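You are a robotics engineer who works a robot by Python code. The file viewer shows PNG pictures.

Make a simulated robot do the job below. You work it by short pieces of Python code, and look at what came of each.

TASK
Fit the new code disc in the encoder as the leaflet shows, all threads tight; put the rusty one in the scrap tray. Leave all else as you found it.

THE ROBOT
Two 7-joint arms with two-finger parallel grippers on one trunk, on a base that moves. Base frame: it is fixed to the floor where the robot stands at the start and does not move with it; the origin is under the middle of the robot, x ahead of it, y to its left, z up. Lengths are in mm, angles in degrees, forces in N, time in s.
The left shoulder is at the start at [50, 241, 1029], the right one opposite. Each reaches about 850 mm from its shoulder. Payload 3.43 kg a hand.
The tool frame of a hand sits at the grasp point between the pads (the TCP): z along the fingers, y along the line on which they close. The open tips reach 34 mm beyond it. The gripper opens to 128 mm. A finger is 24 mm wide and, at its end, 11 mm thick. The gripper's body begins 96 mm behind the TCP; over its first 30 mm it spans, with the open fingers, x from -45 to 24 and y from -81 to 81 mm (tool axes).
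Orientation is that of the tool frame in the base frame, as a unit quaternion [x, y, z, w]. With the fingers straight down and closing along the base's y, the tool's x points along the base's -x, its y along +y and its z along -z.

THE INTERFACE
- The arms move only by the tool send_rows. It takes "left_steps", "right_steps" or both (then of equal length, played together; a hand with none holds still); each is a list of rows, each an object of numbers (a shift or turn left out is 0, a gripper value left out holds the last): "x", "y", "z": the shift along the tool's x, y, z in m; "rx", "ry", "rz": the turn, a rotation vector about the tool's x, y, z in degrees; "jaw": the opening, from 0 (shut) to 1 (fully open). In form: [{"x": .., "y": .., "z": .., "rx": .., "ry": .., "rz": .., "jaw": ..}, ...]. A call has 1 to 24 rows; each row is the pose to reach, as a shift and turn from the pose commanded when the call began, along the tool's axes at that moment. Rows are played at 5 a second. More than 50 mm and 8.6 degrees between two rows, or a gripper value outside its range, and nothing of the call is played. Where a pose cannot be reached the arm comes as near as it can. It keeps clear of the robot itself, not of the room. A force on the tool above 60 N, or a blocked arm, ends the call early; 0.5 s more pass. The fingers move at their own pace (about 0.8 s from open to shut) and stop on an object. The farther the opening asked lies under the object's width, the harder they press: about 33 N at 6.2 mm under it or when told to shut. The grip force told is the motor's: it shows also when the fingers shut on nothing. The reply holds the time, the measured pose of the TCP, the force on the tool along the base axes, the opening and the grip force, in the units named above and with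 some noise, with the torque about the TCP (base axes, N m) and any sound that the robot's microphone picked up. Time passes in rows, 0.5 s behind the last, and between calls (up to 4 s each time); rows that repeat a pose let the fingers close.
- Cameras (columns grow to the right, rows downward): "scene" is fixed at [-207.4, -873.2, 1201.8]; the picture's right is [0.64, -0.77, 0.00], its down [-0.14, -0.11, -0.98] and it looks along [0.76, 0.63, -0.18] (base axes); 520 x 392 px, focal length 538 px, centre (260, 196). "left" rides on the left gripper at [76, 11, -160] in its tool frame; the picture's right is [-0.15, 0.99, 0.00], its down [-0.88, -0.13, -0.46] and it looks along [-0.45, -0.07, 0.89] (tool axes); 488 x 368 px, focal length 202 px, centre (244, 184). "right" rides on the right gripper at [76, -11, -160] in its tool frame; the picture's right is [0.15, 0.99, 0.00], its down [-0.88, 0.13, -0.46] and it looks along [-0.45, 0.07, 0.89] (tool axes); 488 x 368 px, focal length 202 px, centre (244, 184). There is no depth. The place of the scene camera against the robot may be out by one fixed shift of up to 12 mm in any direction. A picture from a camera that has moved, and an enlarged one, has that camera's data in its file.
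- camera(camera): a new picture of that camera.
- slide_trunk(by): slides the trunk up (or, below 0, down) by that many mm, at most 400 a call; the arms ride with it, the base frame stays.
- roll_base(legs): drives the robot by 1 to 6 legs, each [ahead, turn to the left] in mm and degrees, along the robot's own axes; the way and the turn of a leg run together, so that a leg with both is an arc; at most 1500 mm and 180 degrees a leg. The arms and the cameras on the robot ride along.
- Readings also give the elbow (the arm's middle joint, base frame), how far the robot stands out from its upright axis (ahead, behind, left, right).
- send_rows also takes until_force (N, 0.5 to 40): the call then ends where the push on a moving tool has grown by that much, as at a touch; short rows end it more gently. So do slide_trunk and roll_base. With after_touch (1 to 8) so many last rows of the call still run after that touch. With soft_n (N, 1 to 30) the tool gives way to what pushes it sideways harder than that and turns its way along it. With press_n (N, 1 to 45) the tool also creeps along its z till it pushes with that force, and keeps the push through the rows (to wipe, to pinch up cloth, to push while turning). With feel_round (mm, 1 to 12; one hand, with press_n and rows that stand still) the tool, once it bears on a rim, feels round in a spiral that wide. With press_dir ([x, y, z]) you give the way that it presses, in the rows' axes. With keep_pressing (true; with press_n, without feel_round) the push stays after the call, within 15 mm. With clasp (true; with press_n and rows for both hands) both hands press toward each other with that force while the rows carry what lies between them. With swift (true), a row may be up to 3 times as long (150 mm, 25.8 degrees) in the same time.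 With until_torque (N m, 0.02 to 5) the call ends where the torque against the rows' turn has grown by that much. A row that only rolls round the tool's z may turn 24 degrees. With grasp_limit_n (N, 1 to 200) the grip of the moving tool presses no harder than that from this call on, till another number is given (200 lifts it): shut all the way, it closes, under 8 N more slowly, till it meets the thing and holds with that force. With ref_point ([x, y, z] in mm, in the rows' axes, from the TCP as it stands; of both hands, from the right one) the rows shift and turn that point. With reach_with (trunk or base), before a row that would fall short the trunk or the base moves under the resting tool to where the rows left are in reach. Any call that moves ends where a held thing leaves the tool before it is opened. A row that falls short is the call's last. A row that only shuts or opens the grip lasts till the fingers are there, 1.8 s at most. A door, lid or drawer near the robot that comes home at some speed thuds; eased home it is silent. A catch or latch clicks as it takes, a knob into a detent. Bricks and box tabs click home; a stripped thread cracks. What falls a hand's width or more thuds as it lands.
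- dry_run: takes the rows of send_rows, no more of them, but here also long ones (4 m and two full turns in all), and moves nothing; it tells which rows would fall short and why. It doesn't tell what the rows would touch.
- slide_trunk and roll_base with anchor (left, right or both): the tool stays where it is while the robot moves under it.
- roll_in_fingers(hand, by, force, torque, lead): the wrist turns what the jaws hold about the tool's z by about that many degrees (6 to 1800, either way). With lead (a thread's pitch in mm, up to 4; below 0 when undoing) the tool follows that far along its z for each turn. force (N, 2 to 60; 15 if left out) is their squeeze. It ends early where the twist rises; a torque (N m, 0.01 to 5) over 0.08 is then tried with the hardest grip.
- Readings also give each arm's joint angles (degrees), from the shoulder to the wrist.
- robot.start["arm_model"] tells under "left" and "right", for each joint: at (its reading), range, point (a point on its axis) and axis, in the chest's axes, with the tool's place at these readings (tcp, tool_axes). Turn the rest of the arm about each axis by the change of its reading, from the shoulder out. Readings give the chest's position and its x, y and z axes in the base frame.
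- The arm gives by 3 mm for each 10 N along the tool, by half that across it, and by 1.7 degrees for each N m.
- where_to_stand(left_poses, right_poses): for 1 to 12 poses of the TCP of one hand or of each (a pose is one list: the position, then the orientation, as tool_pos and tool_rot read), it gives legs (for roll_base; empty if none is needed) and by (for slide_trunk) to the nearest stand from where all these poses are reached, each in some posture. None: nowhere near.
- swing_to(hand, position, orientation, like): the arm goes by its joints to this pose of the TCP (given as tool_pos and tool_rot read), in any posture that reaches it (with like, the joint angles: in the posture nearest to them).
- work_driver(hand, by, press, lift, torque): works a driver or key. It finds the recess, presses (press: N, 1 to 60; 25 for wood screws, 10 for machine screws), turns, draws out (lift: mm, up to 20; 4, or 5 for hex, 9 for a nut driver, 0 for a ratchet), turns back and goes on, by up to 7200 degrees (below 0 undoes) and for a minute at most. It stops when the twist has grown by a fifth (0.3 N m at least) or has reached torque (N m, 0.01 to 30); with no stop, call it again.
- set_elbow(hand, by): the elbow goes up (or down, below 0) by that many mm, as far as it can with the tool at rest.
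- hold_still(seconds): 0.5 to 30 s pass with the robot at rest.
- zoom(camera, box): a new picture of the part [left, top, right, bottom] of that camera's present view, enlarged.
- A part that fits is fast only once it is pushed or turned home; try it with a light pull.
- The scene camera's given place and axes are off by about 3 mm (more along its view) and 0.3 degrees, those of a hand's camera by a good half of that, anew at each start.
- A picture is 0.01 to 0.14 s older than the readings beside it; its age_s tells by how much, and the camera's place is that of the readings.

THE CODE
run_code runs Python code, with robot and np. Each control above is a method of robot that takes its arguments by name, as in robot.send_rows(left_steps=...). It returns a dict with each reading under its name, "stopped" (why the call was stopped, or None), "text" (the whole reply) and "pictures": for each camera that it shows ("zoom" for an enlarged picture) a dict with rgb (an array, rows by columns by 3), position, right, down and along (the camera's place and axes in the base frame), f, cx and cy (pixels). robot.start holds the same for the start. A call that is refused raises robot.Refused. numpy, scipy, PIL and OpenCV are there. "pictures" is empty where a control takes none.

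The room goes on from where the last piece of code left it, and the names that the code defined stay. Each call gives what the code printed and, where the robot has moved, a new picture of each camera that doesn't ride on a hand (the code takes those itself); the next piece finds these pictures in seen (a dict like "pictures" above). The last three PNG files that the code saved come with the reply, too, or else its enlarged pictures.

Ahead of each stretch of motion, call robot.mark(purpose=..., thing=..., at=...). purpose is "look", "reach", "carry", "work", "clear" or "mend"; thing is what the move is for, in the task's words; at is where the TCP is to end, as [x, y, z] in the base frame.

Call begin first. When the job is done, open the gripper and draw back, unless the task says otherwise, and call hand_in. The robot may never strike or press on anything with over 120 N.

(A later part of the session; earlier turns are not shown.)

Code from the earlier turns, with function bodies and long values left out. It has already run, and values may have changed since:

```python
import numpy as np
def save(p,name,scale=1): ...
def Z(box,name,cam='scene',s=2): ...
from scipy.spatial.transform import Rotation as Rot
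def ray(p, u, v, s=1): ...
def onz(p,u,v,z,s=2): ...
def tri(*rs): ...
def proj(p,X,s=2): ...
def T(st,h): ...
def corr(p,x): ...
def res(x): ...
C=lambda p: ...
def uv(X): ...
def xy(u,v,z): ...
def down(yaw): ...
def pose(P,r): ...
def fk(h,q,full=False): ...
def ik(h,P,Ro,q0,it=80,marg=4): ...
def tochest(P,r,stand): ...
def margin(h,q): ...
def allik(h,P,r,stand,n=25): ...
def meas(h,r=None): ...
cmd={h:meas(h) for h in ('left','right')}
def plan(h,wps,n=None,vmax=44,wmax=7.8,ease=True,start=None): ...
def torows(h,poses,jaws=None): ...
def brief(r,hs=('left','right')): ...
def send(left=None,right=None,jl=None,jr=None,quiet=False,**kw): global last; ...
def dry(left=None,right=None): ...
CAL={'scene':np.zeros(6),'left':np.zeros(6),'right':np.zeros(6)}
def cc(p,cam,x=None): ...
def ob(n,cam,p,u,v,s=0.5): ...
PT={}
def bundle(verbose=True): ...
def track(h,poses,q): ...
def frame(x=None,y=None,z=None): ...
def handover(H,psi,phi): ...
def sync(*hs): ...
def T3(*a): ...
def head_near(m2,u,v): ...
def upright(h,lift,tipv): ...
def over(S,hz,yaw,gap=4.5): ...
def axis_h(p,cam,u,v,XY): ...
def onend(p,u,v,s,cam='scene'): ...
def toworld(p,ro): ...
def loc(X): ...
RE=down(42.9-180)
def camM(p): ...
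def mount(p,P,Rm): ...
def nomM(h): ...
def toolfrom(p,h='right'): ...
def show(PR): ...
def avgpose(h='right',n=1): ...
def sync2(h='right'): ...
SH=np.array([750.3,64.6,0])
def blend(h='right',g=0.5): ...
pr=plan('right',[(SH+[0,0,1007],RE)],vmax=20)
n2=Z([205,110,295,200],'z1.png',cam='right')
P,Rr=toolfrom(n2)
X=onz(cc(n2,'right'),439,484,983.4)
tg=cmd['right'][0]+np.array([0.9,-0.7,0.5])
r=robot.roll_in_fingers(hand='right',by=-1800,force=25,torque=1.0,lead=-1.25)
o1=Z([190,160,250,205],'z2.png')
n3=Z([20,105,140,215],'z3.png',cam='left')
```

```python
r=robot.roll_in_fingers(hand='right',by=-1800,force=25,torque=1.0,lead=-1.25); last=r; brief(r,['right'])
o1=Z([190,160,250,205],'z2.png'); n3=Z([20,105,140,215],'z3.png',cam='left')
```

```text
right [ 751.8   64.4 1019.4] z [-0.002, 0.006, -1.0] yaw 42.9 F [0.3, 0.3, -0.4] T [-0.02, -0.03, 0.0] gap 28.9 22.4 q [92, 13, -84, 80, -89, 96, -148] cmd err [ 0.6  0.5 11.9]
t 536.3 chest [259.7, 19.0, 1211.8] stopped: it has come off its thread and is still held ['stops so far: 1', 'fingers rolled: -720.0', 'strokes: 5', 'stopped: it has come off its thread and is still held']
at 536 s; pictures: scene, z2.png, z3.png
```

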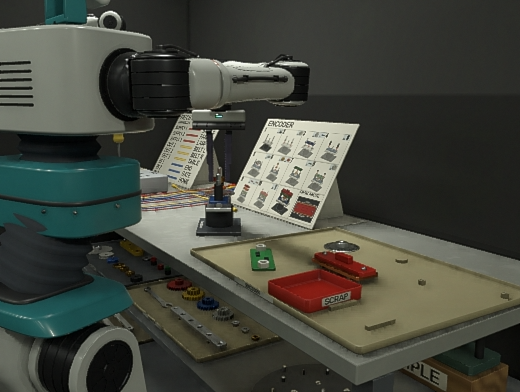

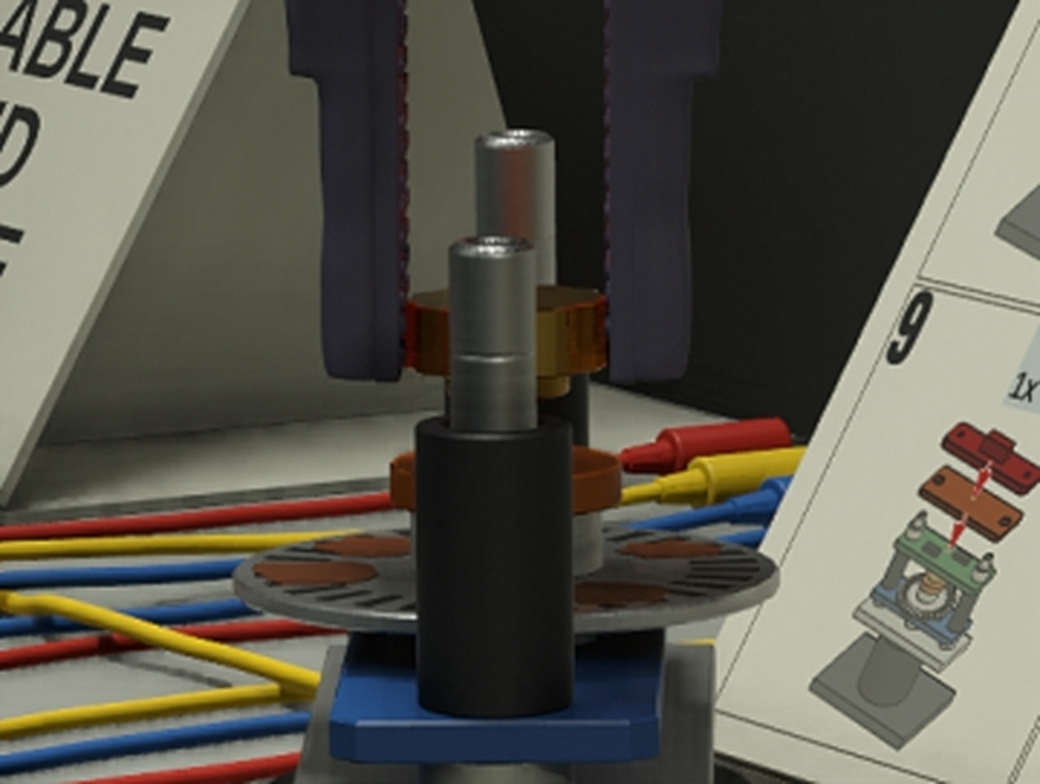

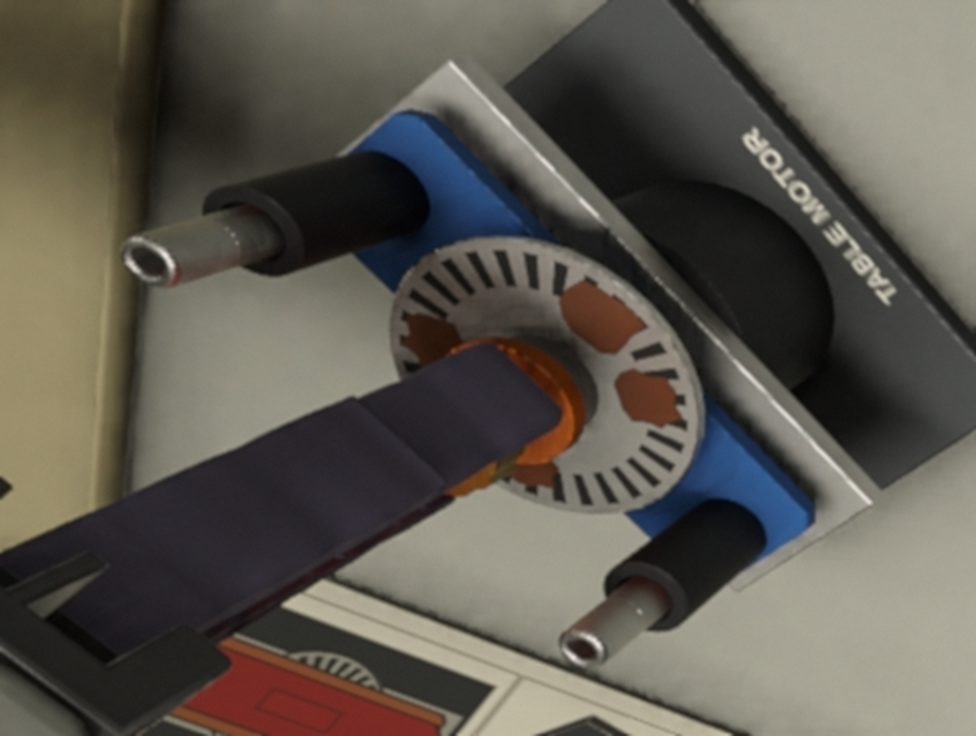

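```python
NUT_OFF=avgpose(); print(show(NUT_OFF)); sync2()
RS=down(-47.1)
NP=xy(755,65,0); print(NP)
robot.mark(purpose='carry',thing='thumb nut',at=[float(a) for a in NP+[0,0,904]])
P0,R0=cmd['right']
pr=plan('right',[(P0+[0,0,14],R0),(P0+[0,-8,44],down(33)),(np.array([745,-70,1048.]),down(0)),(NP+[0,6,960],down(-40)),(NP+[0,0,915],RS)],vmax=36)
print(len(pr)); dry(right=pr)
r=send(right=pr)
P0,R0=cmd['right']; tg=NP+[0,0,899]
r=send(right=[(P0+(tg-P0)*t,R0) for t in (0.2,0.38,0.5,0.6,0.7,0.8,0.9,1.0)],until_force=2.5)
o2=Z([250,205,330,265],'z2.png')
```

```text
([751.6, 64.5, 1018.5], [-0.0026, 0.0054, -1.0], np.float64(42.91))
[ 736.9 -176.6    0. ]
14
every row is in reach
right [ 736.8 -176.3  915. ] z [-0.004, -0.005, -1.0] yaw -47.2 F [-0.1, -0.1, -1.1] T [0.01, -0.01, -0.01] gap 29.0 20.1 q [80, 55, -88, 106, -98, 86, -73] cmd err [-0.1  0.3  0. ]
t 539.5 chest [260.4, 19.0, 1212.4] stopped: None ["right joints allow a turn about the tool's z of: [240.0, -100.0]", 'stops so far: 1']
right [ 737.1 -176.3  901.2] z [0.0, -0.004, -1.0] yaw -47.0 F [0.5, 0.5, 0.1] T [0.0, 0.04, -0.01] gap 29.0 20.4 q [78, 55, -89, 106, -99, 84, -73] cmd err [0. 0. 0.]
t 541.7 chest [260.3, 19.1, 1212.3] stopped: stopped in row 8 (right hand): the force on the tool changed by as much as was asked; the commanded pose now lies on the row's line, as far along as the tool got ["right joints allow a turn about the tool's z of: [240.0, -100.0]", 'stops so far: 1', "stopped in row 8 (right hand): the force on the tool changed by as much as was asked; the commanded pose now lies on the row's line, as far along as the tool got"]
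at 542 s; pictures: scene, z2.png
```

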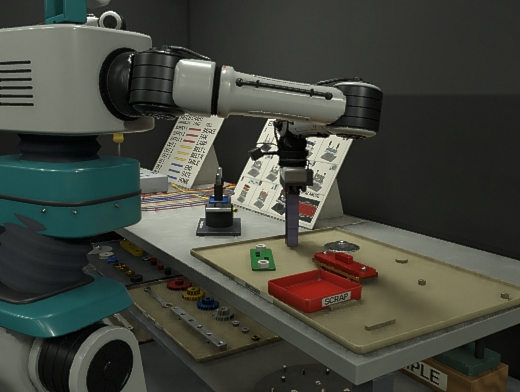

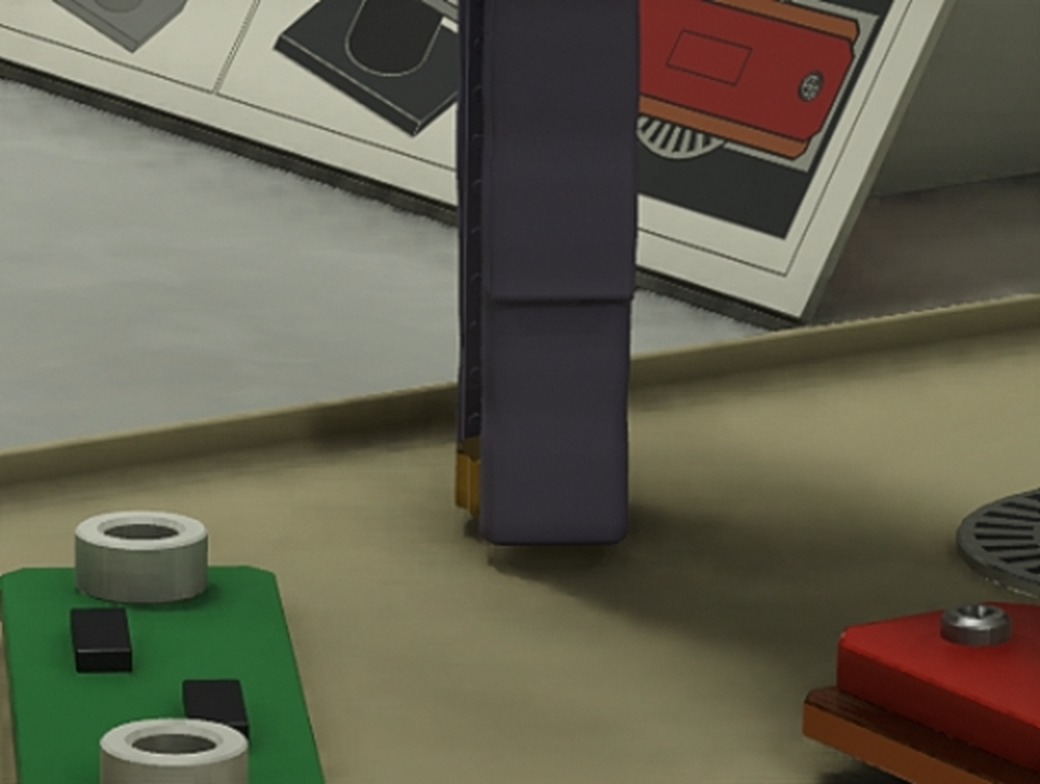

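```python
NUT_REST=avgpose(); print(show(NUT_REST))
P0,R0=cmd['right']
robot.mark(purpose='clear',thing='thumb nut',at=[float(a) for a in P0+[0,0,60]])
r=send(right=[(P0,R0)],jr=42,quiet=True)
robot.mark(purpose='reach',thing='orange washer',at=[float(a) for a in SH+[0,0,999]])
pr=plan('right',[(P0+[0,3,45],R0),(np.array([748,-40,1052.]),RS),(SH+[0,0,1056],RS)],vmax=45)
r=send(right=pr,jr=list(np.linspace(42,47,len(pr))))
n2=Z([165,80,335,190],'z1.png',cam='right'); n3=Z([20,105,140,215],'z3.png',cam='left'); o1=Z([190,160,250,205],'z2.png'); print(show(avgpose()))
```

```text
([736.3, -176.5, 901.2], [-0.0016, -0.0042, -1.0], np.float64(-47.07))
right [ 748.2   64.3 1057.4] z [-0.002, 0.001, -1.0] yaw -47.1 F [-0.1, -0.2, -0.1] T [0.01, 0.04, 0.03] gap 45.8 0.2 q [96, 13, -82, 79, -86, 100, -58] cmd err [-2.1 -0.3  1.4]
t 545.0 chest [259.1, 20.5, 1208.9] stopped: None ["right joints allow a turn about the tool's z of: [230.0, -110.0]", 'stops so far: 1']
([748.0, 64.6, 1057.0], [-0.0019, 0.0011, -1.0], np.float64(-47.14))
at 545 s; pictures: scene, z1.png, z3.png, z2.png
```

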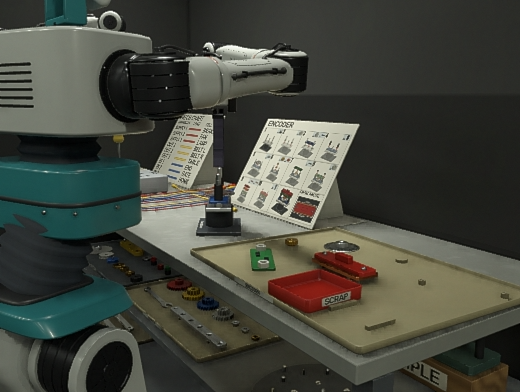

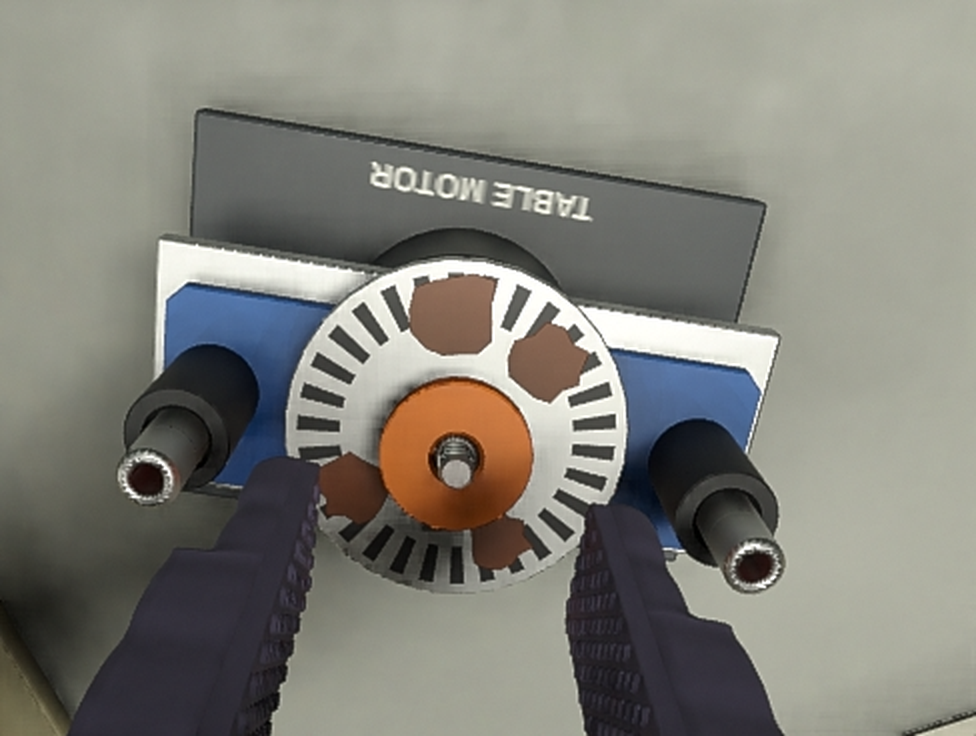

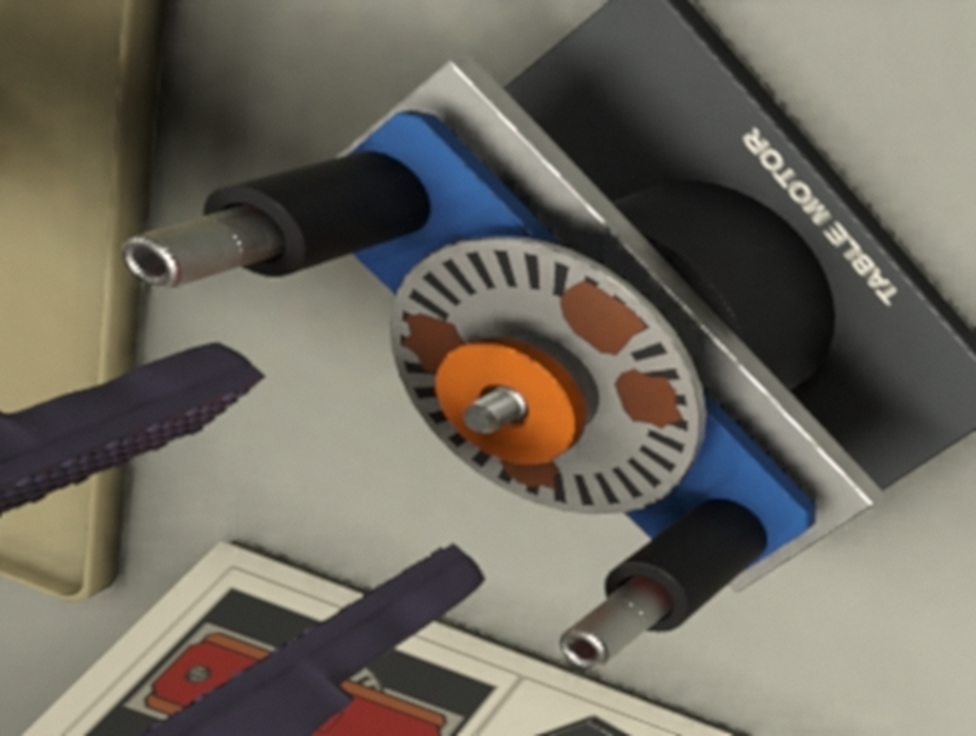

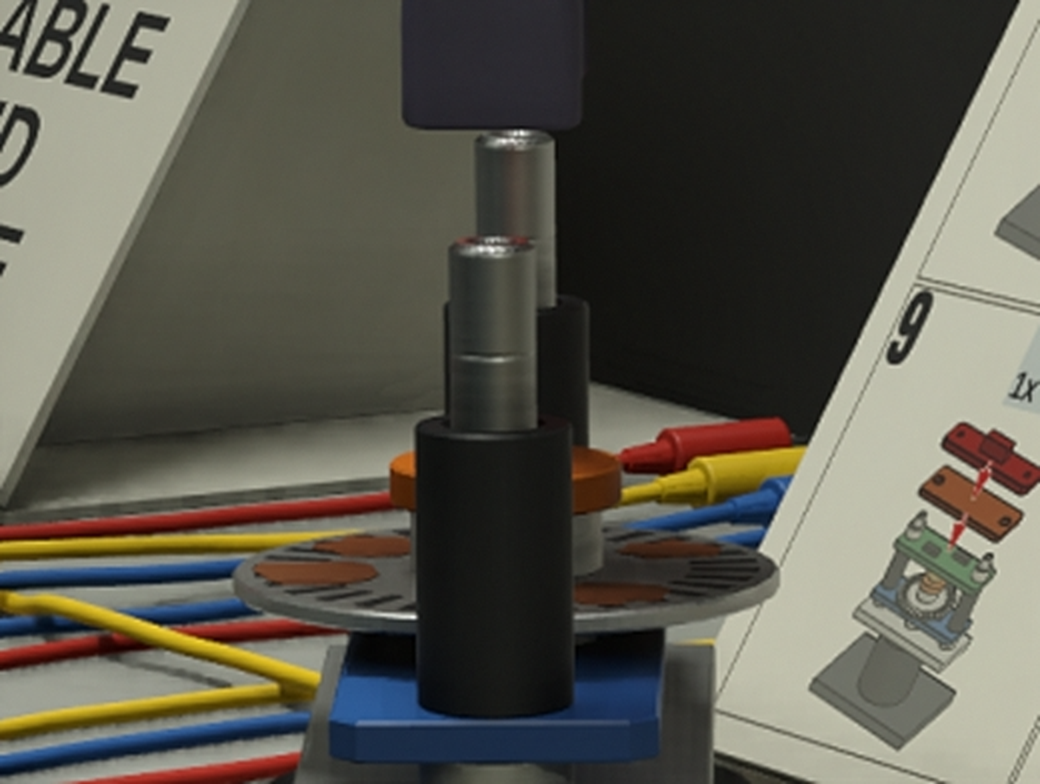

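```python
ob('stud','right',n2,456,473,0.4); ob('stud','left',n3,477,419,0.4)
ob('postN','right',n2,146,478,0.4); ob('postF','right',n2,755,565,0.4); ob('b1','right',n2,197,113,0.5); ob('b3','right',n2,766,206,0.5); ob('p1','right',n2,159,240,0.5); ob('p3','right',n2,779,337,0.5)
ob('wash','right',n2,456,454,0.4); ob('wash','left',n3,504,405,0.5); ob('wash','scene',o1,505,465,0.5)
bundle(False); print({k:np.round(v,2).tolist() for k,v in CAL.items()})
for n in ('stud','wash','nut','postN','postF'): print(n,PT[n])
print(onz(cc(n2,'right'),456,454,969.4))
SH=np.r_[(PT['wash'][:2]+(PT['postN'][:2]+PT['postF'][:2])/2)/2,0]; print(SH)
blend('right',0.65)
pr=plan('right',[(SH+[0,0,999.0],RS)],vmax=20)
r=send(right=pr,jr=45); print(show(avgpose()))
o1=Z([190,160,250,205],'z2.png'); n2=Z([205,110,295,200],'z1.png',cam='right'); n3=Z([20,105,140,215],'z3.png',cam='left')
```

```text
{'scene': [3.8, 7.91, -5.7, -0.19, -0.33, -0.23], 'left': [0.01, 1.43, 1.27, 0.04, 0.16, -0.03], 'right': [1.43, -0.73, 1.29, 0.05, 0.01, -0.2]}
stud [749.6  66.  980. ]
wash [749.6  65.9 969.4]
nut [750.1  64.8 983.5]
postN [ 707.1   26.4 1010.4]
postF [ 792.2  104.8 1010.2]
[749.1  66.5 969.4]
[749.6  65.8   0. ]
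right [749.4  65.9 998.8] z [-0.002, 0.001, -1.0] yaw -47.1 F [0.5, -0.1, 0.4] T [-0.01, 0.01, -0.03] gap 44.9 0.0 q [90, 13, -86, 80, -90, 94, -58] cmd err [-0.2  0.1 -0.2]
t 546.3 chest [259.1, 20.6, 1208.9] stopped: None ["right joints allow a turn about the tool's z of: [230.0, -110.0]", 'stops so far: 1']
([749.5, 65.2, 999.4], [-0.0014, 0.0013, -1.0], np.float64(-47.16))
at 546 s; pictures: scene, z2.png, z1.png, z3.png
```

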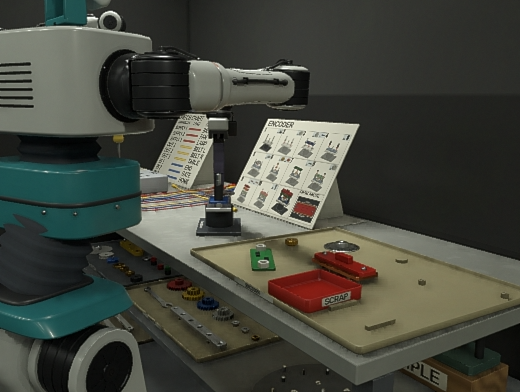

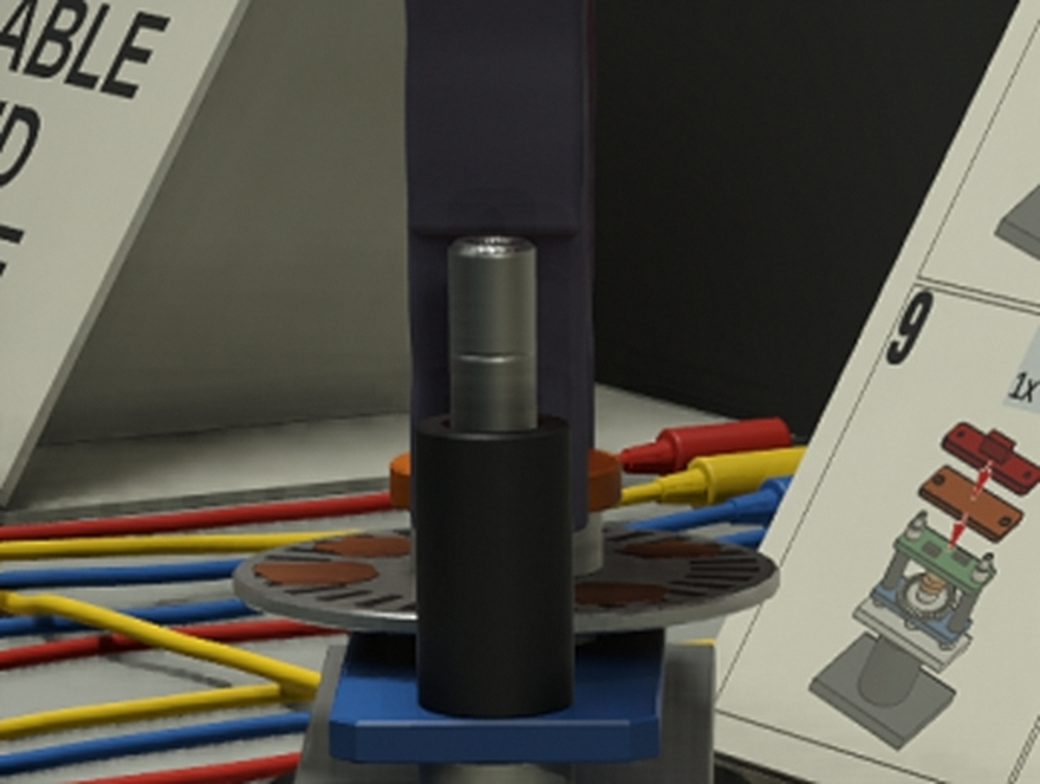

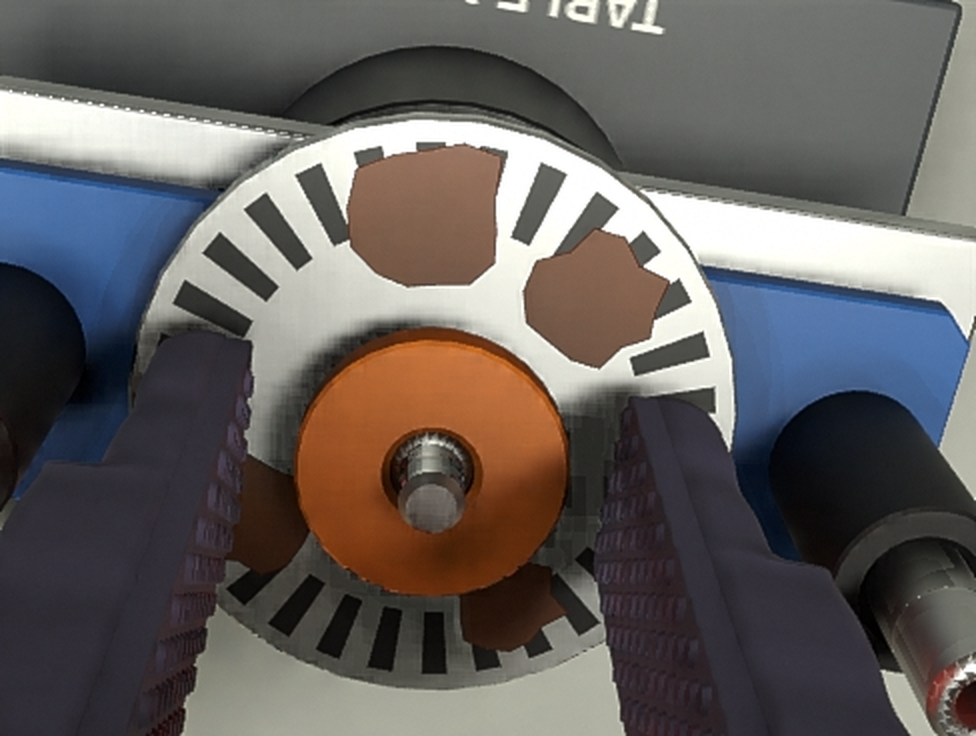

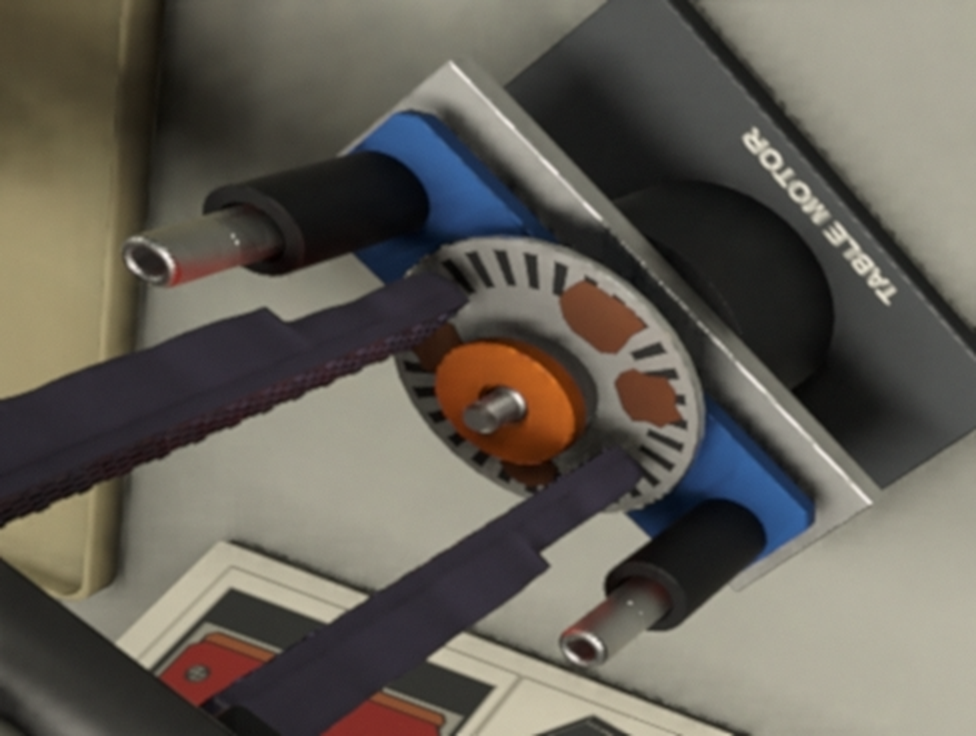

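```python
r=send(right=[cmd['right']],jr=0,grasp_limit_n=18); W_HOME=avgpose(); print(show(W_HOME))
W_IN=Z([205,110,295,200],'z1.png',cam='right')
WP=xy(822,72,0); print(WP)
robot.mark(purpose='carry',thing='orange washer',at=[float(a) for a in WP+[0,0,898]])
P0,R0=cmd['right']
r=send(right=[(P0+[0,0,z],R0) for z in (2,6,11,16,21)],until_force=8)
assert r['stopped'] is None and r['right_finger_gap']>30
P0,R0=cmd['right']
pr=plan('right',[(P0+[4,-8,32],R0),(np.array([785,-70,1040.]),R0),(WP+[0,6,955],R0),(WP+[0,0,909],R0)],vmax=40)
r=send(right=pr)
P0,R0=cmd['right']; tg=WP+[0,0,893]
r=send(right=[(P0+(tg-P0)*t,R0) for t in (0.2,0.38,0.5,0.6,0.7,0.8,0.9,1.0)],until_force=2.5)
o2=Z([270,205,370,275],'z2.png'); x=Z([205,110,295,200],'z3.png',cam='right')
```

```text
right [749.7  65.9 998.7] z [-0.002, 0.001, -1.0] yaw -47.1 F [-0.3, 0.5, 0.1] T [-0.04, 0.02, 0.01] gap 33.0 16.2 q [90, 13, -86, 80, -90, 94, -58] cmd err [ 0.1  0.1 -0.3]
t 547.8 chest [259.1, 20.5, 1208.9] stopped: None ["right joints allow a turn about the tool's z of: [230.0, -110.0]", 'stops so far: 1']
([749.7, 65.2, 999.3], [-0.0013, 0.0014, -1.0], np.float64(-47.16))
[ 802.7 -191.1    0. ]
right [ 751.4   64.5 1019.1] z [-0.002, 0.001, -1.0] yaw -47.1 F [0.7, 0.2, -0.1] T [-0.05, -0.01, 0.0] gap 33.0 16.4 q [92, 13, -85, 80, -89, 96, -58] cmd err [ 1.8 -1.3 -0.9]
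t 549.3 chest [259.1, 20.5, 1208.9] stopped: None ["right joints allow a turn about the tool's z of: [230.0, -110.0]", 'stops so far: 1']
right [ 803.9 -191.7  908.6] z [-0.001, 0.003, -1.0] yaw -47.0 F [0.1, 0.9, 1.0] T [-0.03, 0.01, -0.02] gap 33.0 16.4 q [80, 49, -87, 88, -97, 85, -85] cmd err [ 1.2 -0.6 -0.4]
t 552.2 chest [260.0, 18.7, 1212.5] stopped: None ["right joints allow a turn about the tool's z of: [260.0, -80.0]", 'stops so far: 1']
right [ 803.3 -191.7  897.8] z [-0.001, 0.003, -1.0] yaw -47.1 F [-0.7, -0.3, 0.4] T [-0.02, 0.02, 0.01] gap 33.0 16.2 q [79, 49, -88, 88, -97, 84, -85] cmd err [0. 0. 0.]
t 554.1 chest [259.9, 18.7, 1212.5] stopped: stopped in row 7 (right hand): the force on the tool changed by as much as was asked; the commanded pose now lies on the row's line, as far along as the tool got ["right joints allow a turn about the tool's z of: [260.0, -80.0]", 'stops so far: 1', "stopped in row 7 (right hand): the force on the tool changed by as much as was asked; the commanded pose now lies on the row's line, as far along as the tool got"]
at 554 s; pictures: scene, z1.png, z2.png, z3.png
```

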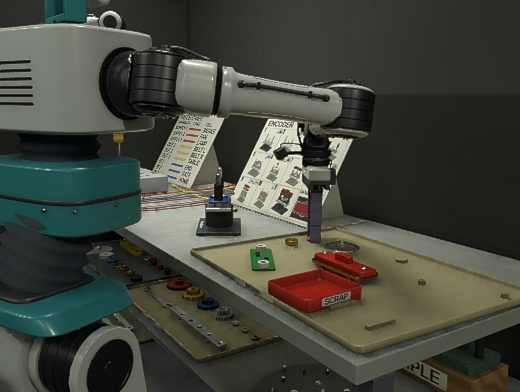

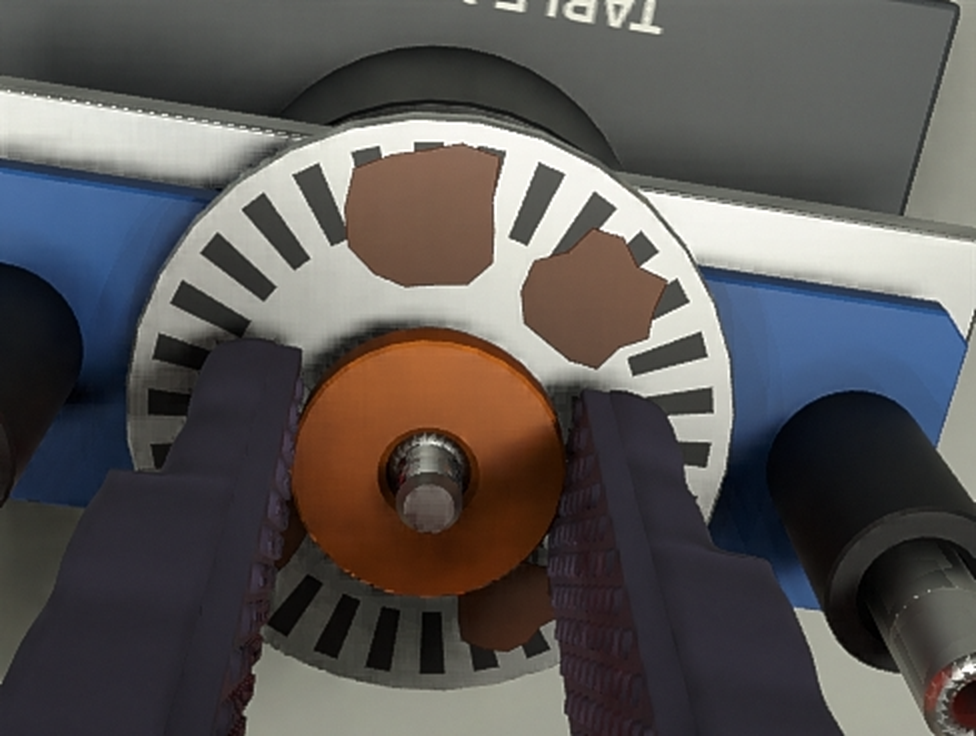

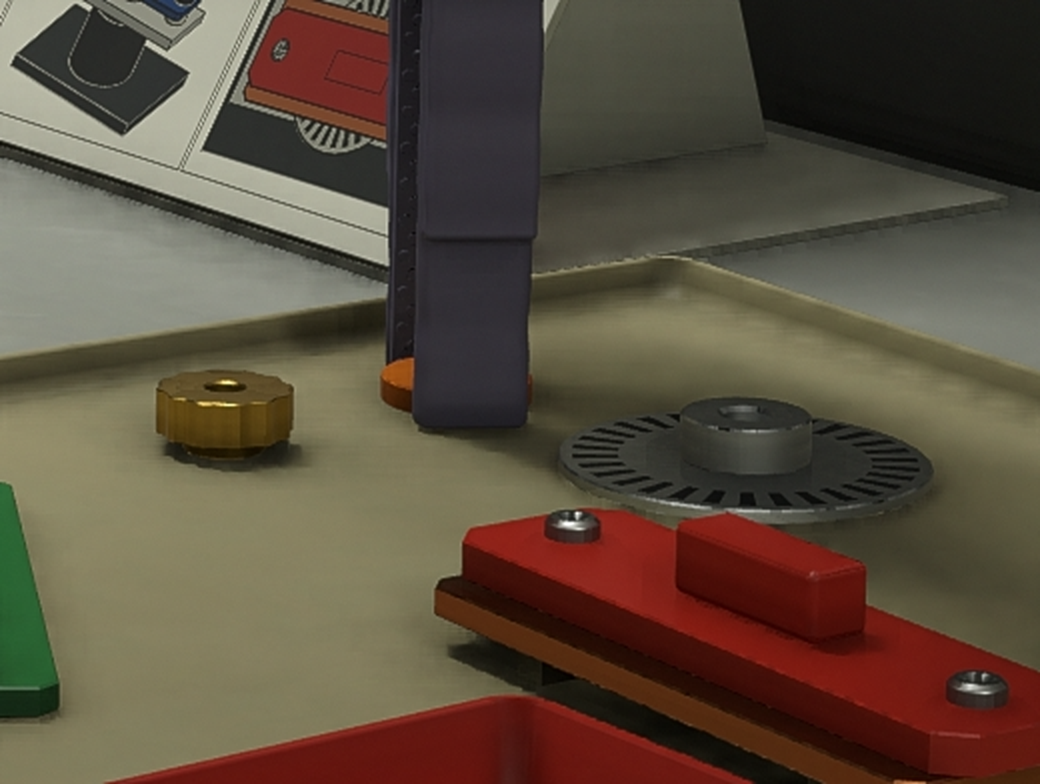

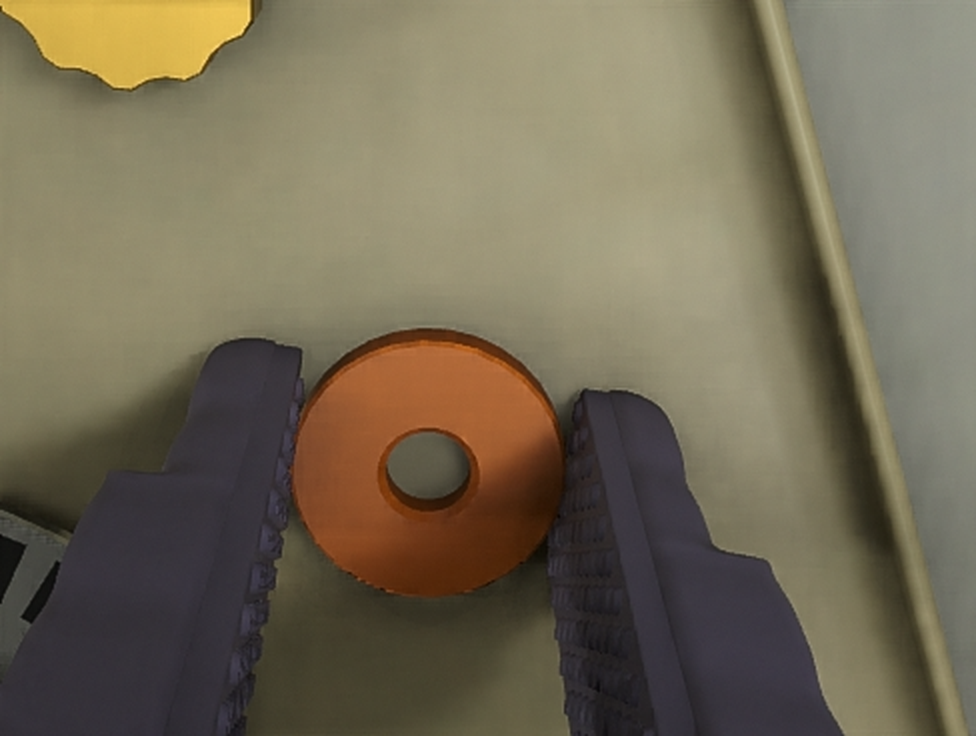

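```python
W_REST=avgpose(); print(show(W_REST))
P0,R0=cmd['right']
robot.mark(purpose='clear',thing='orange washer',at=[float(a) for a in P0+[0,0,60]])
r=send(right=[(P0+[0,0,0.3],R0)],jr=45,quiet=True)
robot.mark(purpose='reach',thing='rusty code disc',at=[float(a) for a in SH+[0,0,989]])
pr=plan('right',[(P0+[0,3,45],R0),(np.array([772,-40,1050.]),RS),(SH+[0,0,1054],RS)],vmax=45)
r=send(right=pr,jr=list(np.linspace(45,41,len(pr)))); print(show(avgpose()))
n1=Z([165,80,335,190],'z1.png',cam='right')
blend('right',0.65)
r=send(right=plan('right',[(SH+[0,0,989.0],RS)],vmax=22),jr=40); print(show(avgpose()))
o1=Z([190,160,250,205],'z2.png'); n2=Z([205,110,295,200],'z3.png',cam='right')
```

```text
([802.7, -191.4, 898.3], [-0.0011, 0.0022, -1.0], np.float64(-47.12))
right [ 748.8   65.5 1054. ] z [0.006, -0.002, -1.0] yaw -47.2 F [-0.7, -0.2, 0.0] T [0.02, 0.02, 0.02] gap 41.0 0.1 q [94, 12, -81, 79, -88, 100, -58] cmd err [-0.8 -0.3 -0. ]
t 557.5 chest [260.0, 18.7, 1212.5] stopped: None ["right joints allow a turn about the tool's z of: [230.0, -110.0]", 'stops so far: 1']
([749.4, 65.8, 1053.3], [0.0065, -0.0025, -1.0], np.float64(-47.24))
right [749.7  65.6 989.6] z [-0.002, 0.001, -1.0] yaw -46.8 F [0.1, 0.1, -0.1] T [0.03, -0.01, -0.02] gap 40.0 0.1 q [88, 13, -85, 80, -93, 94, -58] cmd err [ 0.1 -0.2  0.6]
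t 559.0 chest [260.0, 18.7, 1212.5] stopped: None ["right joints allow a turn about the tool's z of: [230.0, -110.0]", 'stops so far: 1']
([749.3, 66.2, 988.8], [-0.0017, 0.0014, -1.0], np.float64(-46.73))
at 559 s; pictures: scene, z1.png, z2.png, z3.png
```

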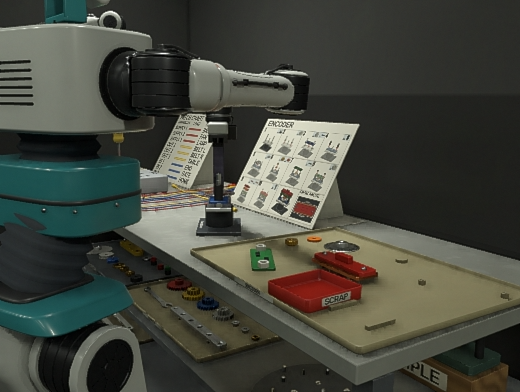

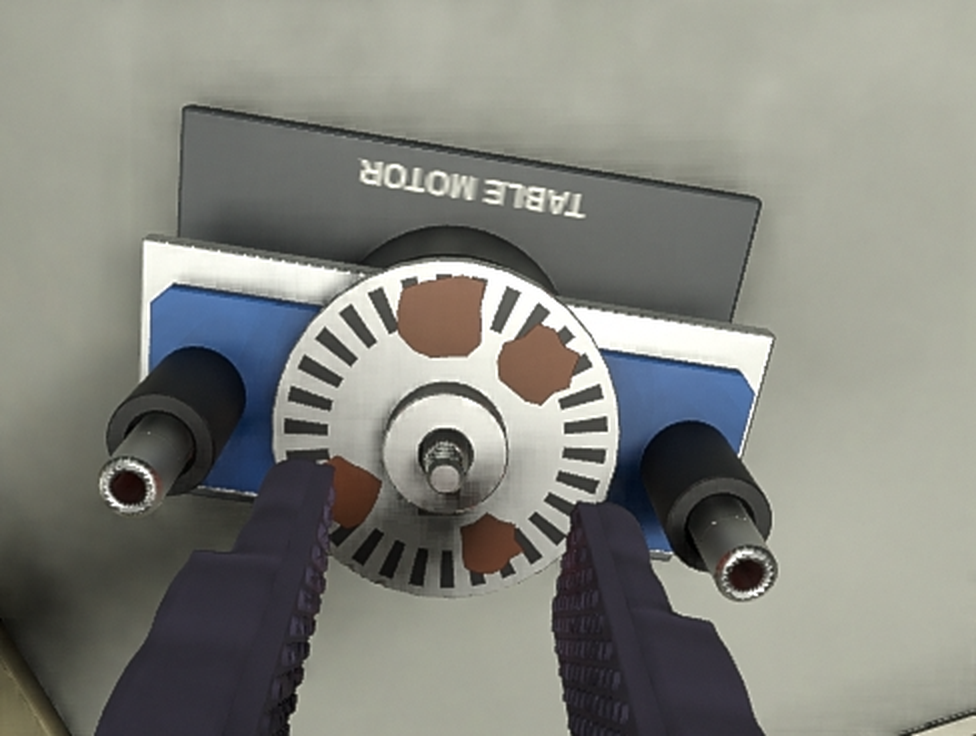

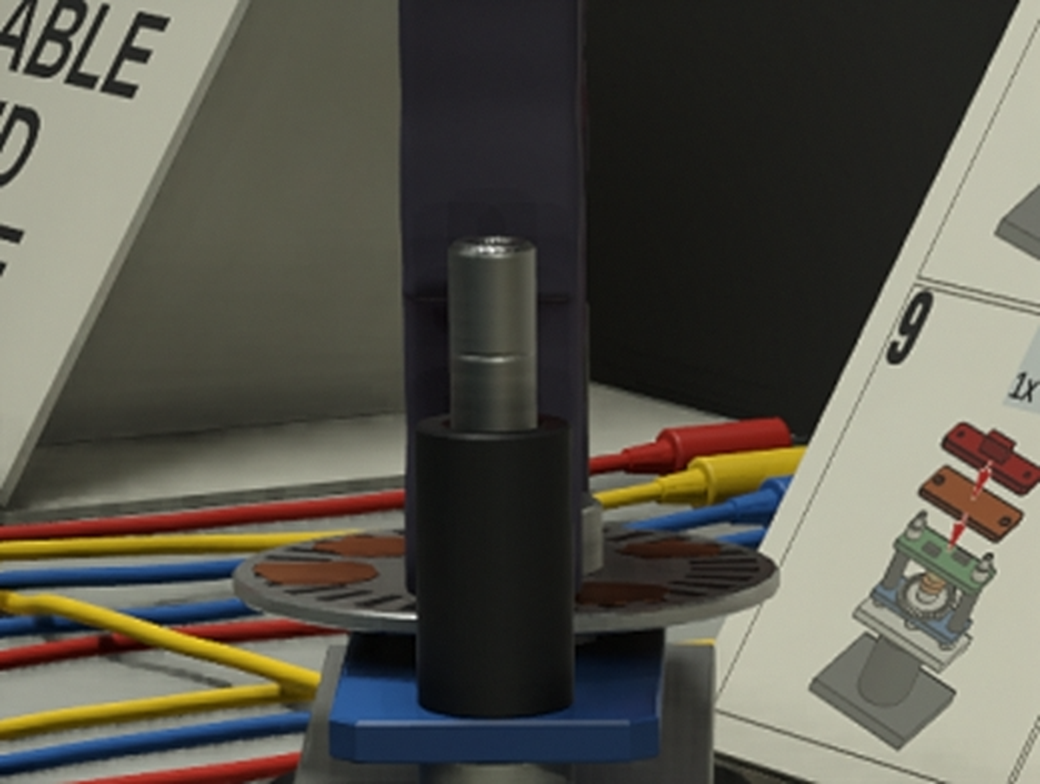

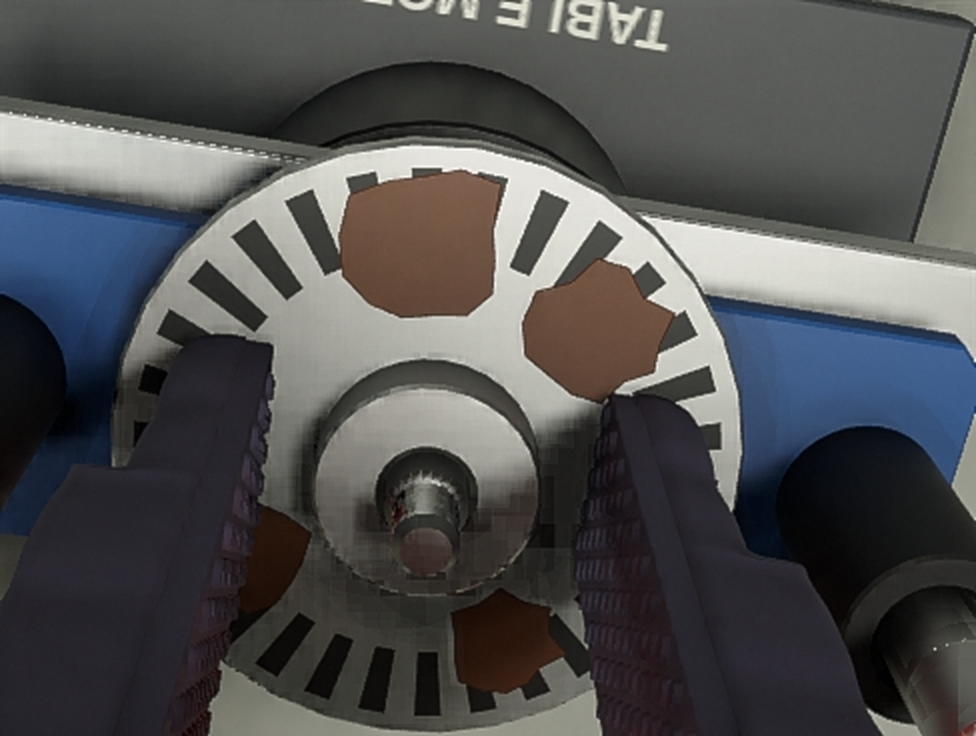

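```python
r=send(right=[cmd['right']],jr=0,grasp_limit_n=20); D_HOME=avgpose(); print(show(D_HOME))
D_IN=Z([205,110,295,200],'z1.png',cam='right')
TR=np.array([504.5,-397,0]); ND=np.array([788.,-275,0])
robot.mark(purpose='carry',thing='rusty code disc',at=[float(a) for a in TR+[0,0,905]])
P0,R0=cmd['right']
r=send(right=[(P0+[0,0,z],R0) for z in (2,6,11,16,21,26,31,36)],until_force=10)
P0,R0=cmd['right']
RT=down(-75)
pr=plan('right',[(P0+[0,-1,40],R0),(np.array([710,-60,1066.]),down(-52)),(TR+[22,30,990],down(-72)),(TR+[0,0,945],RT),(TR+[0,0,916],RT)],vmax=45)
print(len(pr)); dry(right=pr)
dry(right=pr[3::4]+[pr[-1],(TR+[0,0,960],RT),(ND+[0,0,960],RS),(ND+[0,0,900],RS),(SH+[0,0,1060],RS)])
n3=Z([20,105,140,215],'z3.png',cam='left')
```

```text
right [749.8  65.7 989.4] z [-0.002, 0.001, -1.0] yaw -47.1 F [-0.5, -0.9, 0.8] T [0.01, -0.02, 0.01] gap 27.4 17.3 q [88, 13, -85, 80, -93, 94, -58] cmd err [ 0.2 -0.1  0.4]
t 559.9 chest [260.0, 18.7, 1212.5] stopped: None ["right joints allow a turn about the tool's z of: [230.0, -110.0]", 'stops so far: 1']
([749.7, 65.9, 989.3], [-0.001, 0.0016, -1.0], np.float64(-47.16))
right [ 749.3   65.2 1025.4] z [-0.002, 0.001, -1.0] yaw -47.1 F [0.8, -0.3, -2.5] T [0.01, -0.01, -0.01] gap 27.3 17.9 q [91, 13, -83, 80, -90, 98, -58] cmd err [-0.3 -0.6  0.4]
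t 562.0 chest [260.1, 18.7, 1212.5] stopped: None ["right joints allow a turn about the tool's z of: [230.0, -110.0]", 'stops so far: 1']
19
every row is in reach
every row is in reach
at 562 s; pictures: scene, z1.png, z3.png
```

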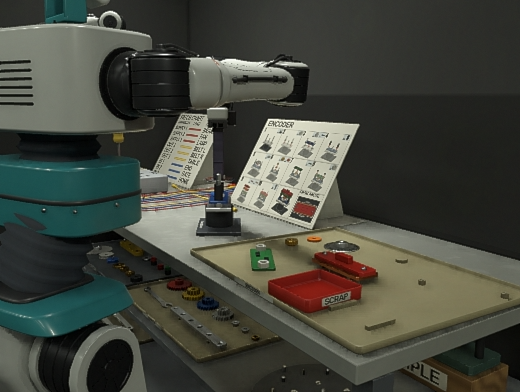

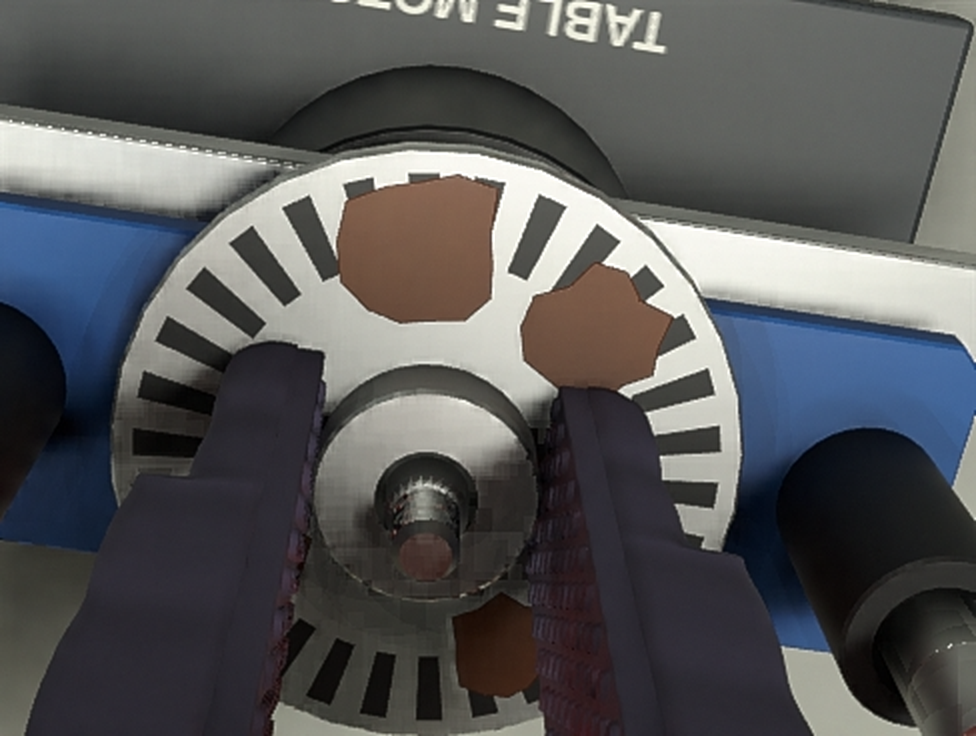

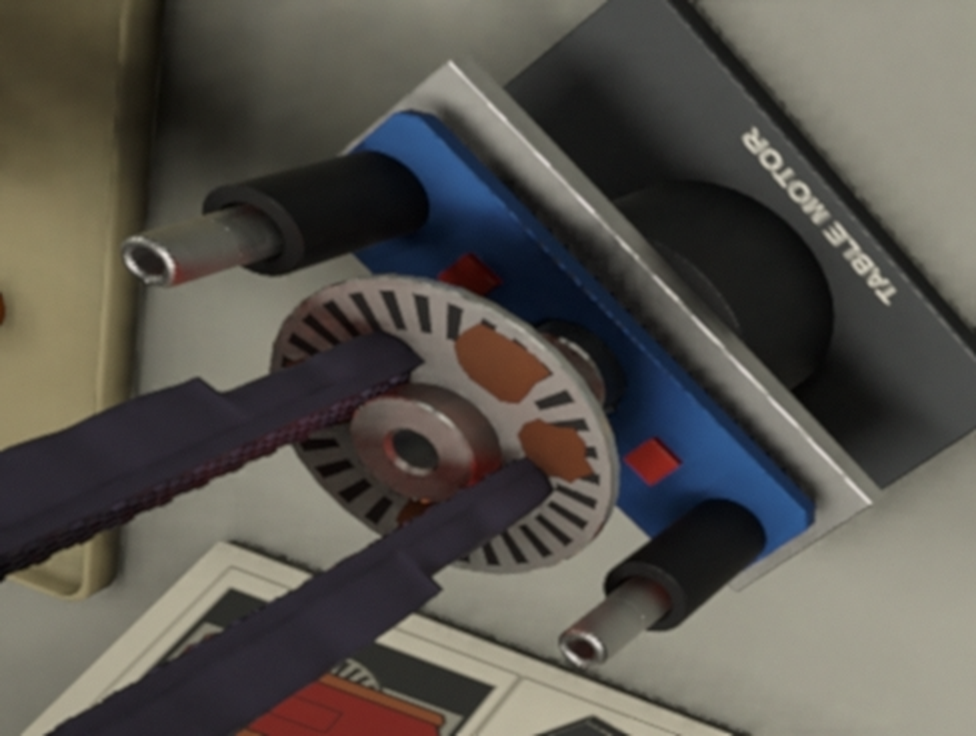

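```python
r=send(right=pr)
x=Z([120,20,380,230],'z1.png',cam='right')
P0,R0=cmd['right']; tg=TR+[0,0,899]
r=send(right=[(P0+(tg-P0)*t,R0) for t in (0.2,0.38,0.5,0.6,0.7,0.8,0.9,1.0)],until_force=2.5)
o2=Z([255,245,375,325],'z2.png')
```

```text
right [ 505.9 -397.9  915.9] z [-0.0, 0.003, -1.0] yaw -74.7 F [-0.2, -0.1, -2.1] T [0.01, 0.02, 0.03] gap 27.3 17.4 q [81, 123, -99, 139, -99, 75, -80] cmd err [ 1.4 -0.9 -0.1]
t 566.2 chest [258.2, 18.7, 1209.9] stopped: None ["right joints allow a turn about the tool's z of: [250.0, -90.0]", 'stops so far: 1']
right [ 504.8 -398.1  906.4] z [-0.0, 0.003, -1.0] yaw -74.7 F [-0.4, 0.7, 0.0] T [-0.03, 0.01, 0.01] gap 27.3 17.6 q [80, 122, -101, 138, -101, 73, -80] cmd err [0. 0. 0.]
t 568.0 chest [258.3, 18.8, 1209.9] stopped: stopped in row 6 (right hand): the force on the tool changed by as much as was asked; the commanded pose now lies on the row's line, as far along as the tool got ["right joints allow a turn about the tool's z of: [250.0, -90.0]", 'stops so far: 1', "stopped in row 6 (right hand): the force on the tool changed by as much as was asked; the commanded pose now lies on the row's line, as far along as the tool got"]
at 568 s; pictures: scene, z1.png, z2.png
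```

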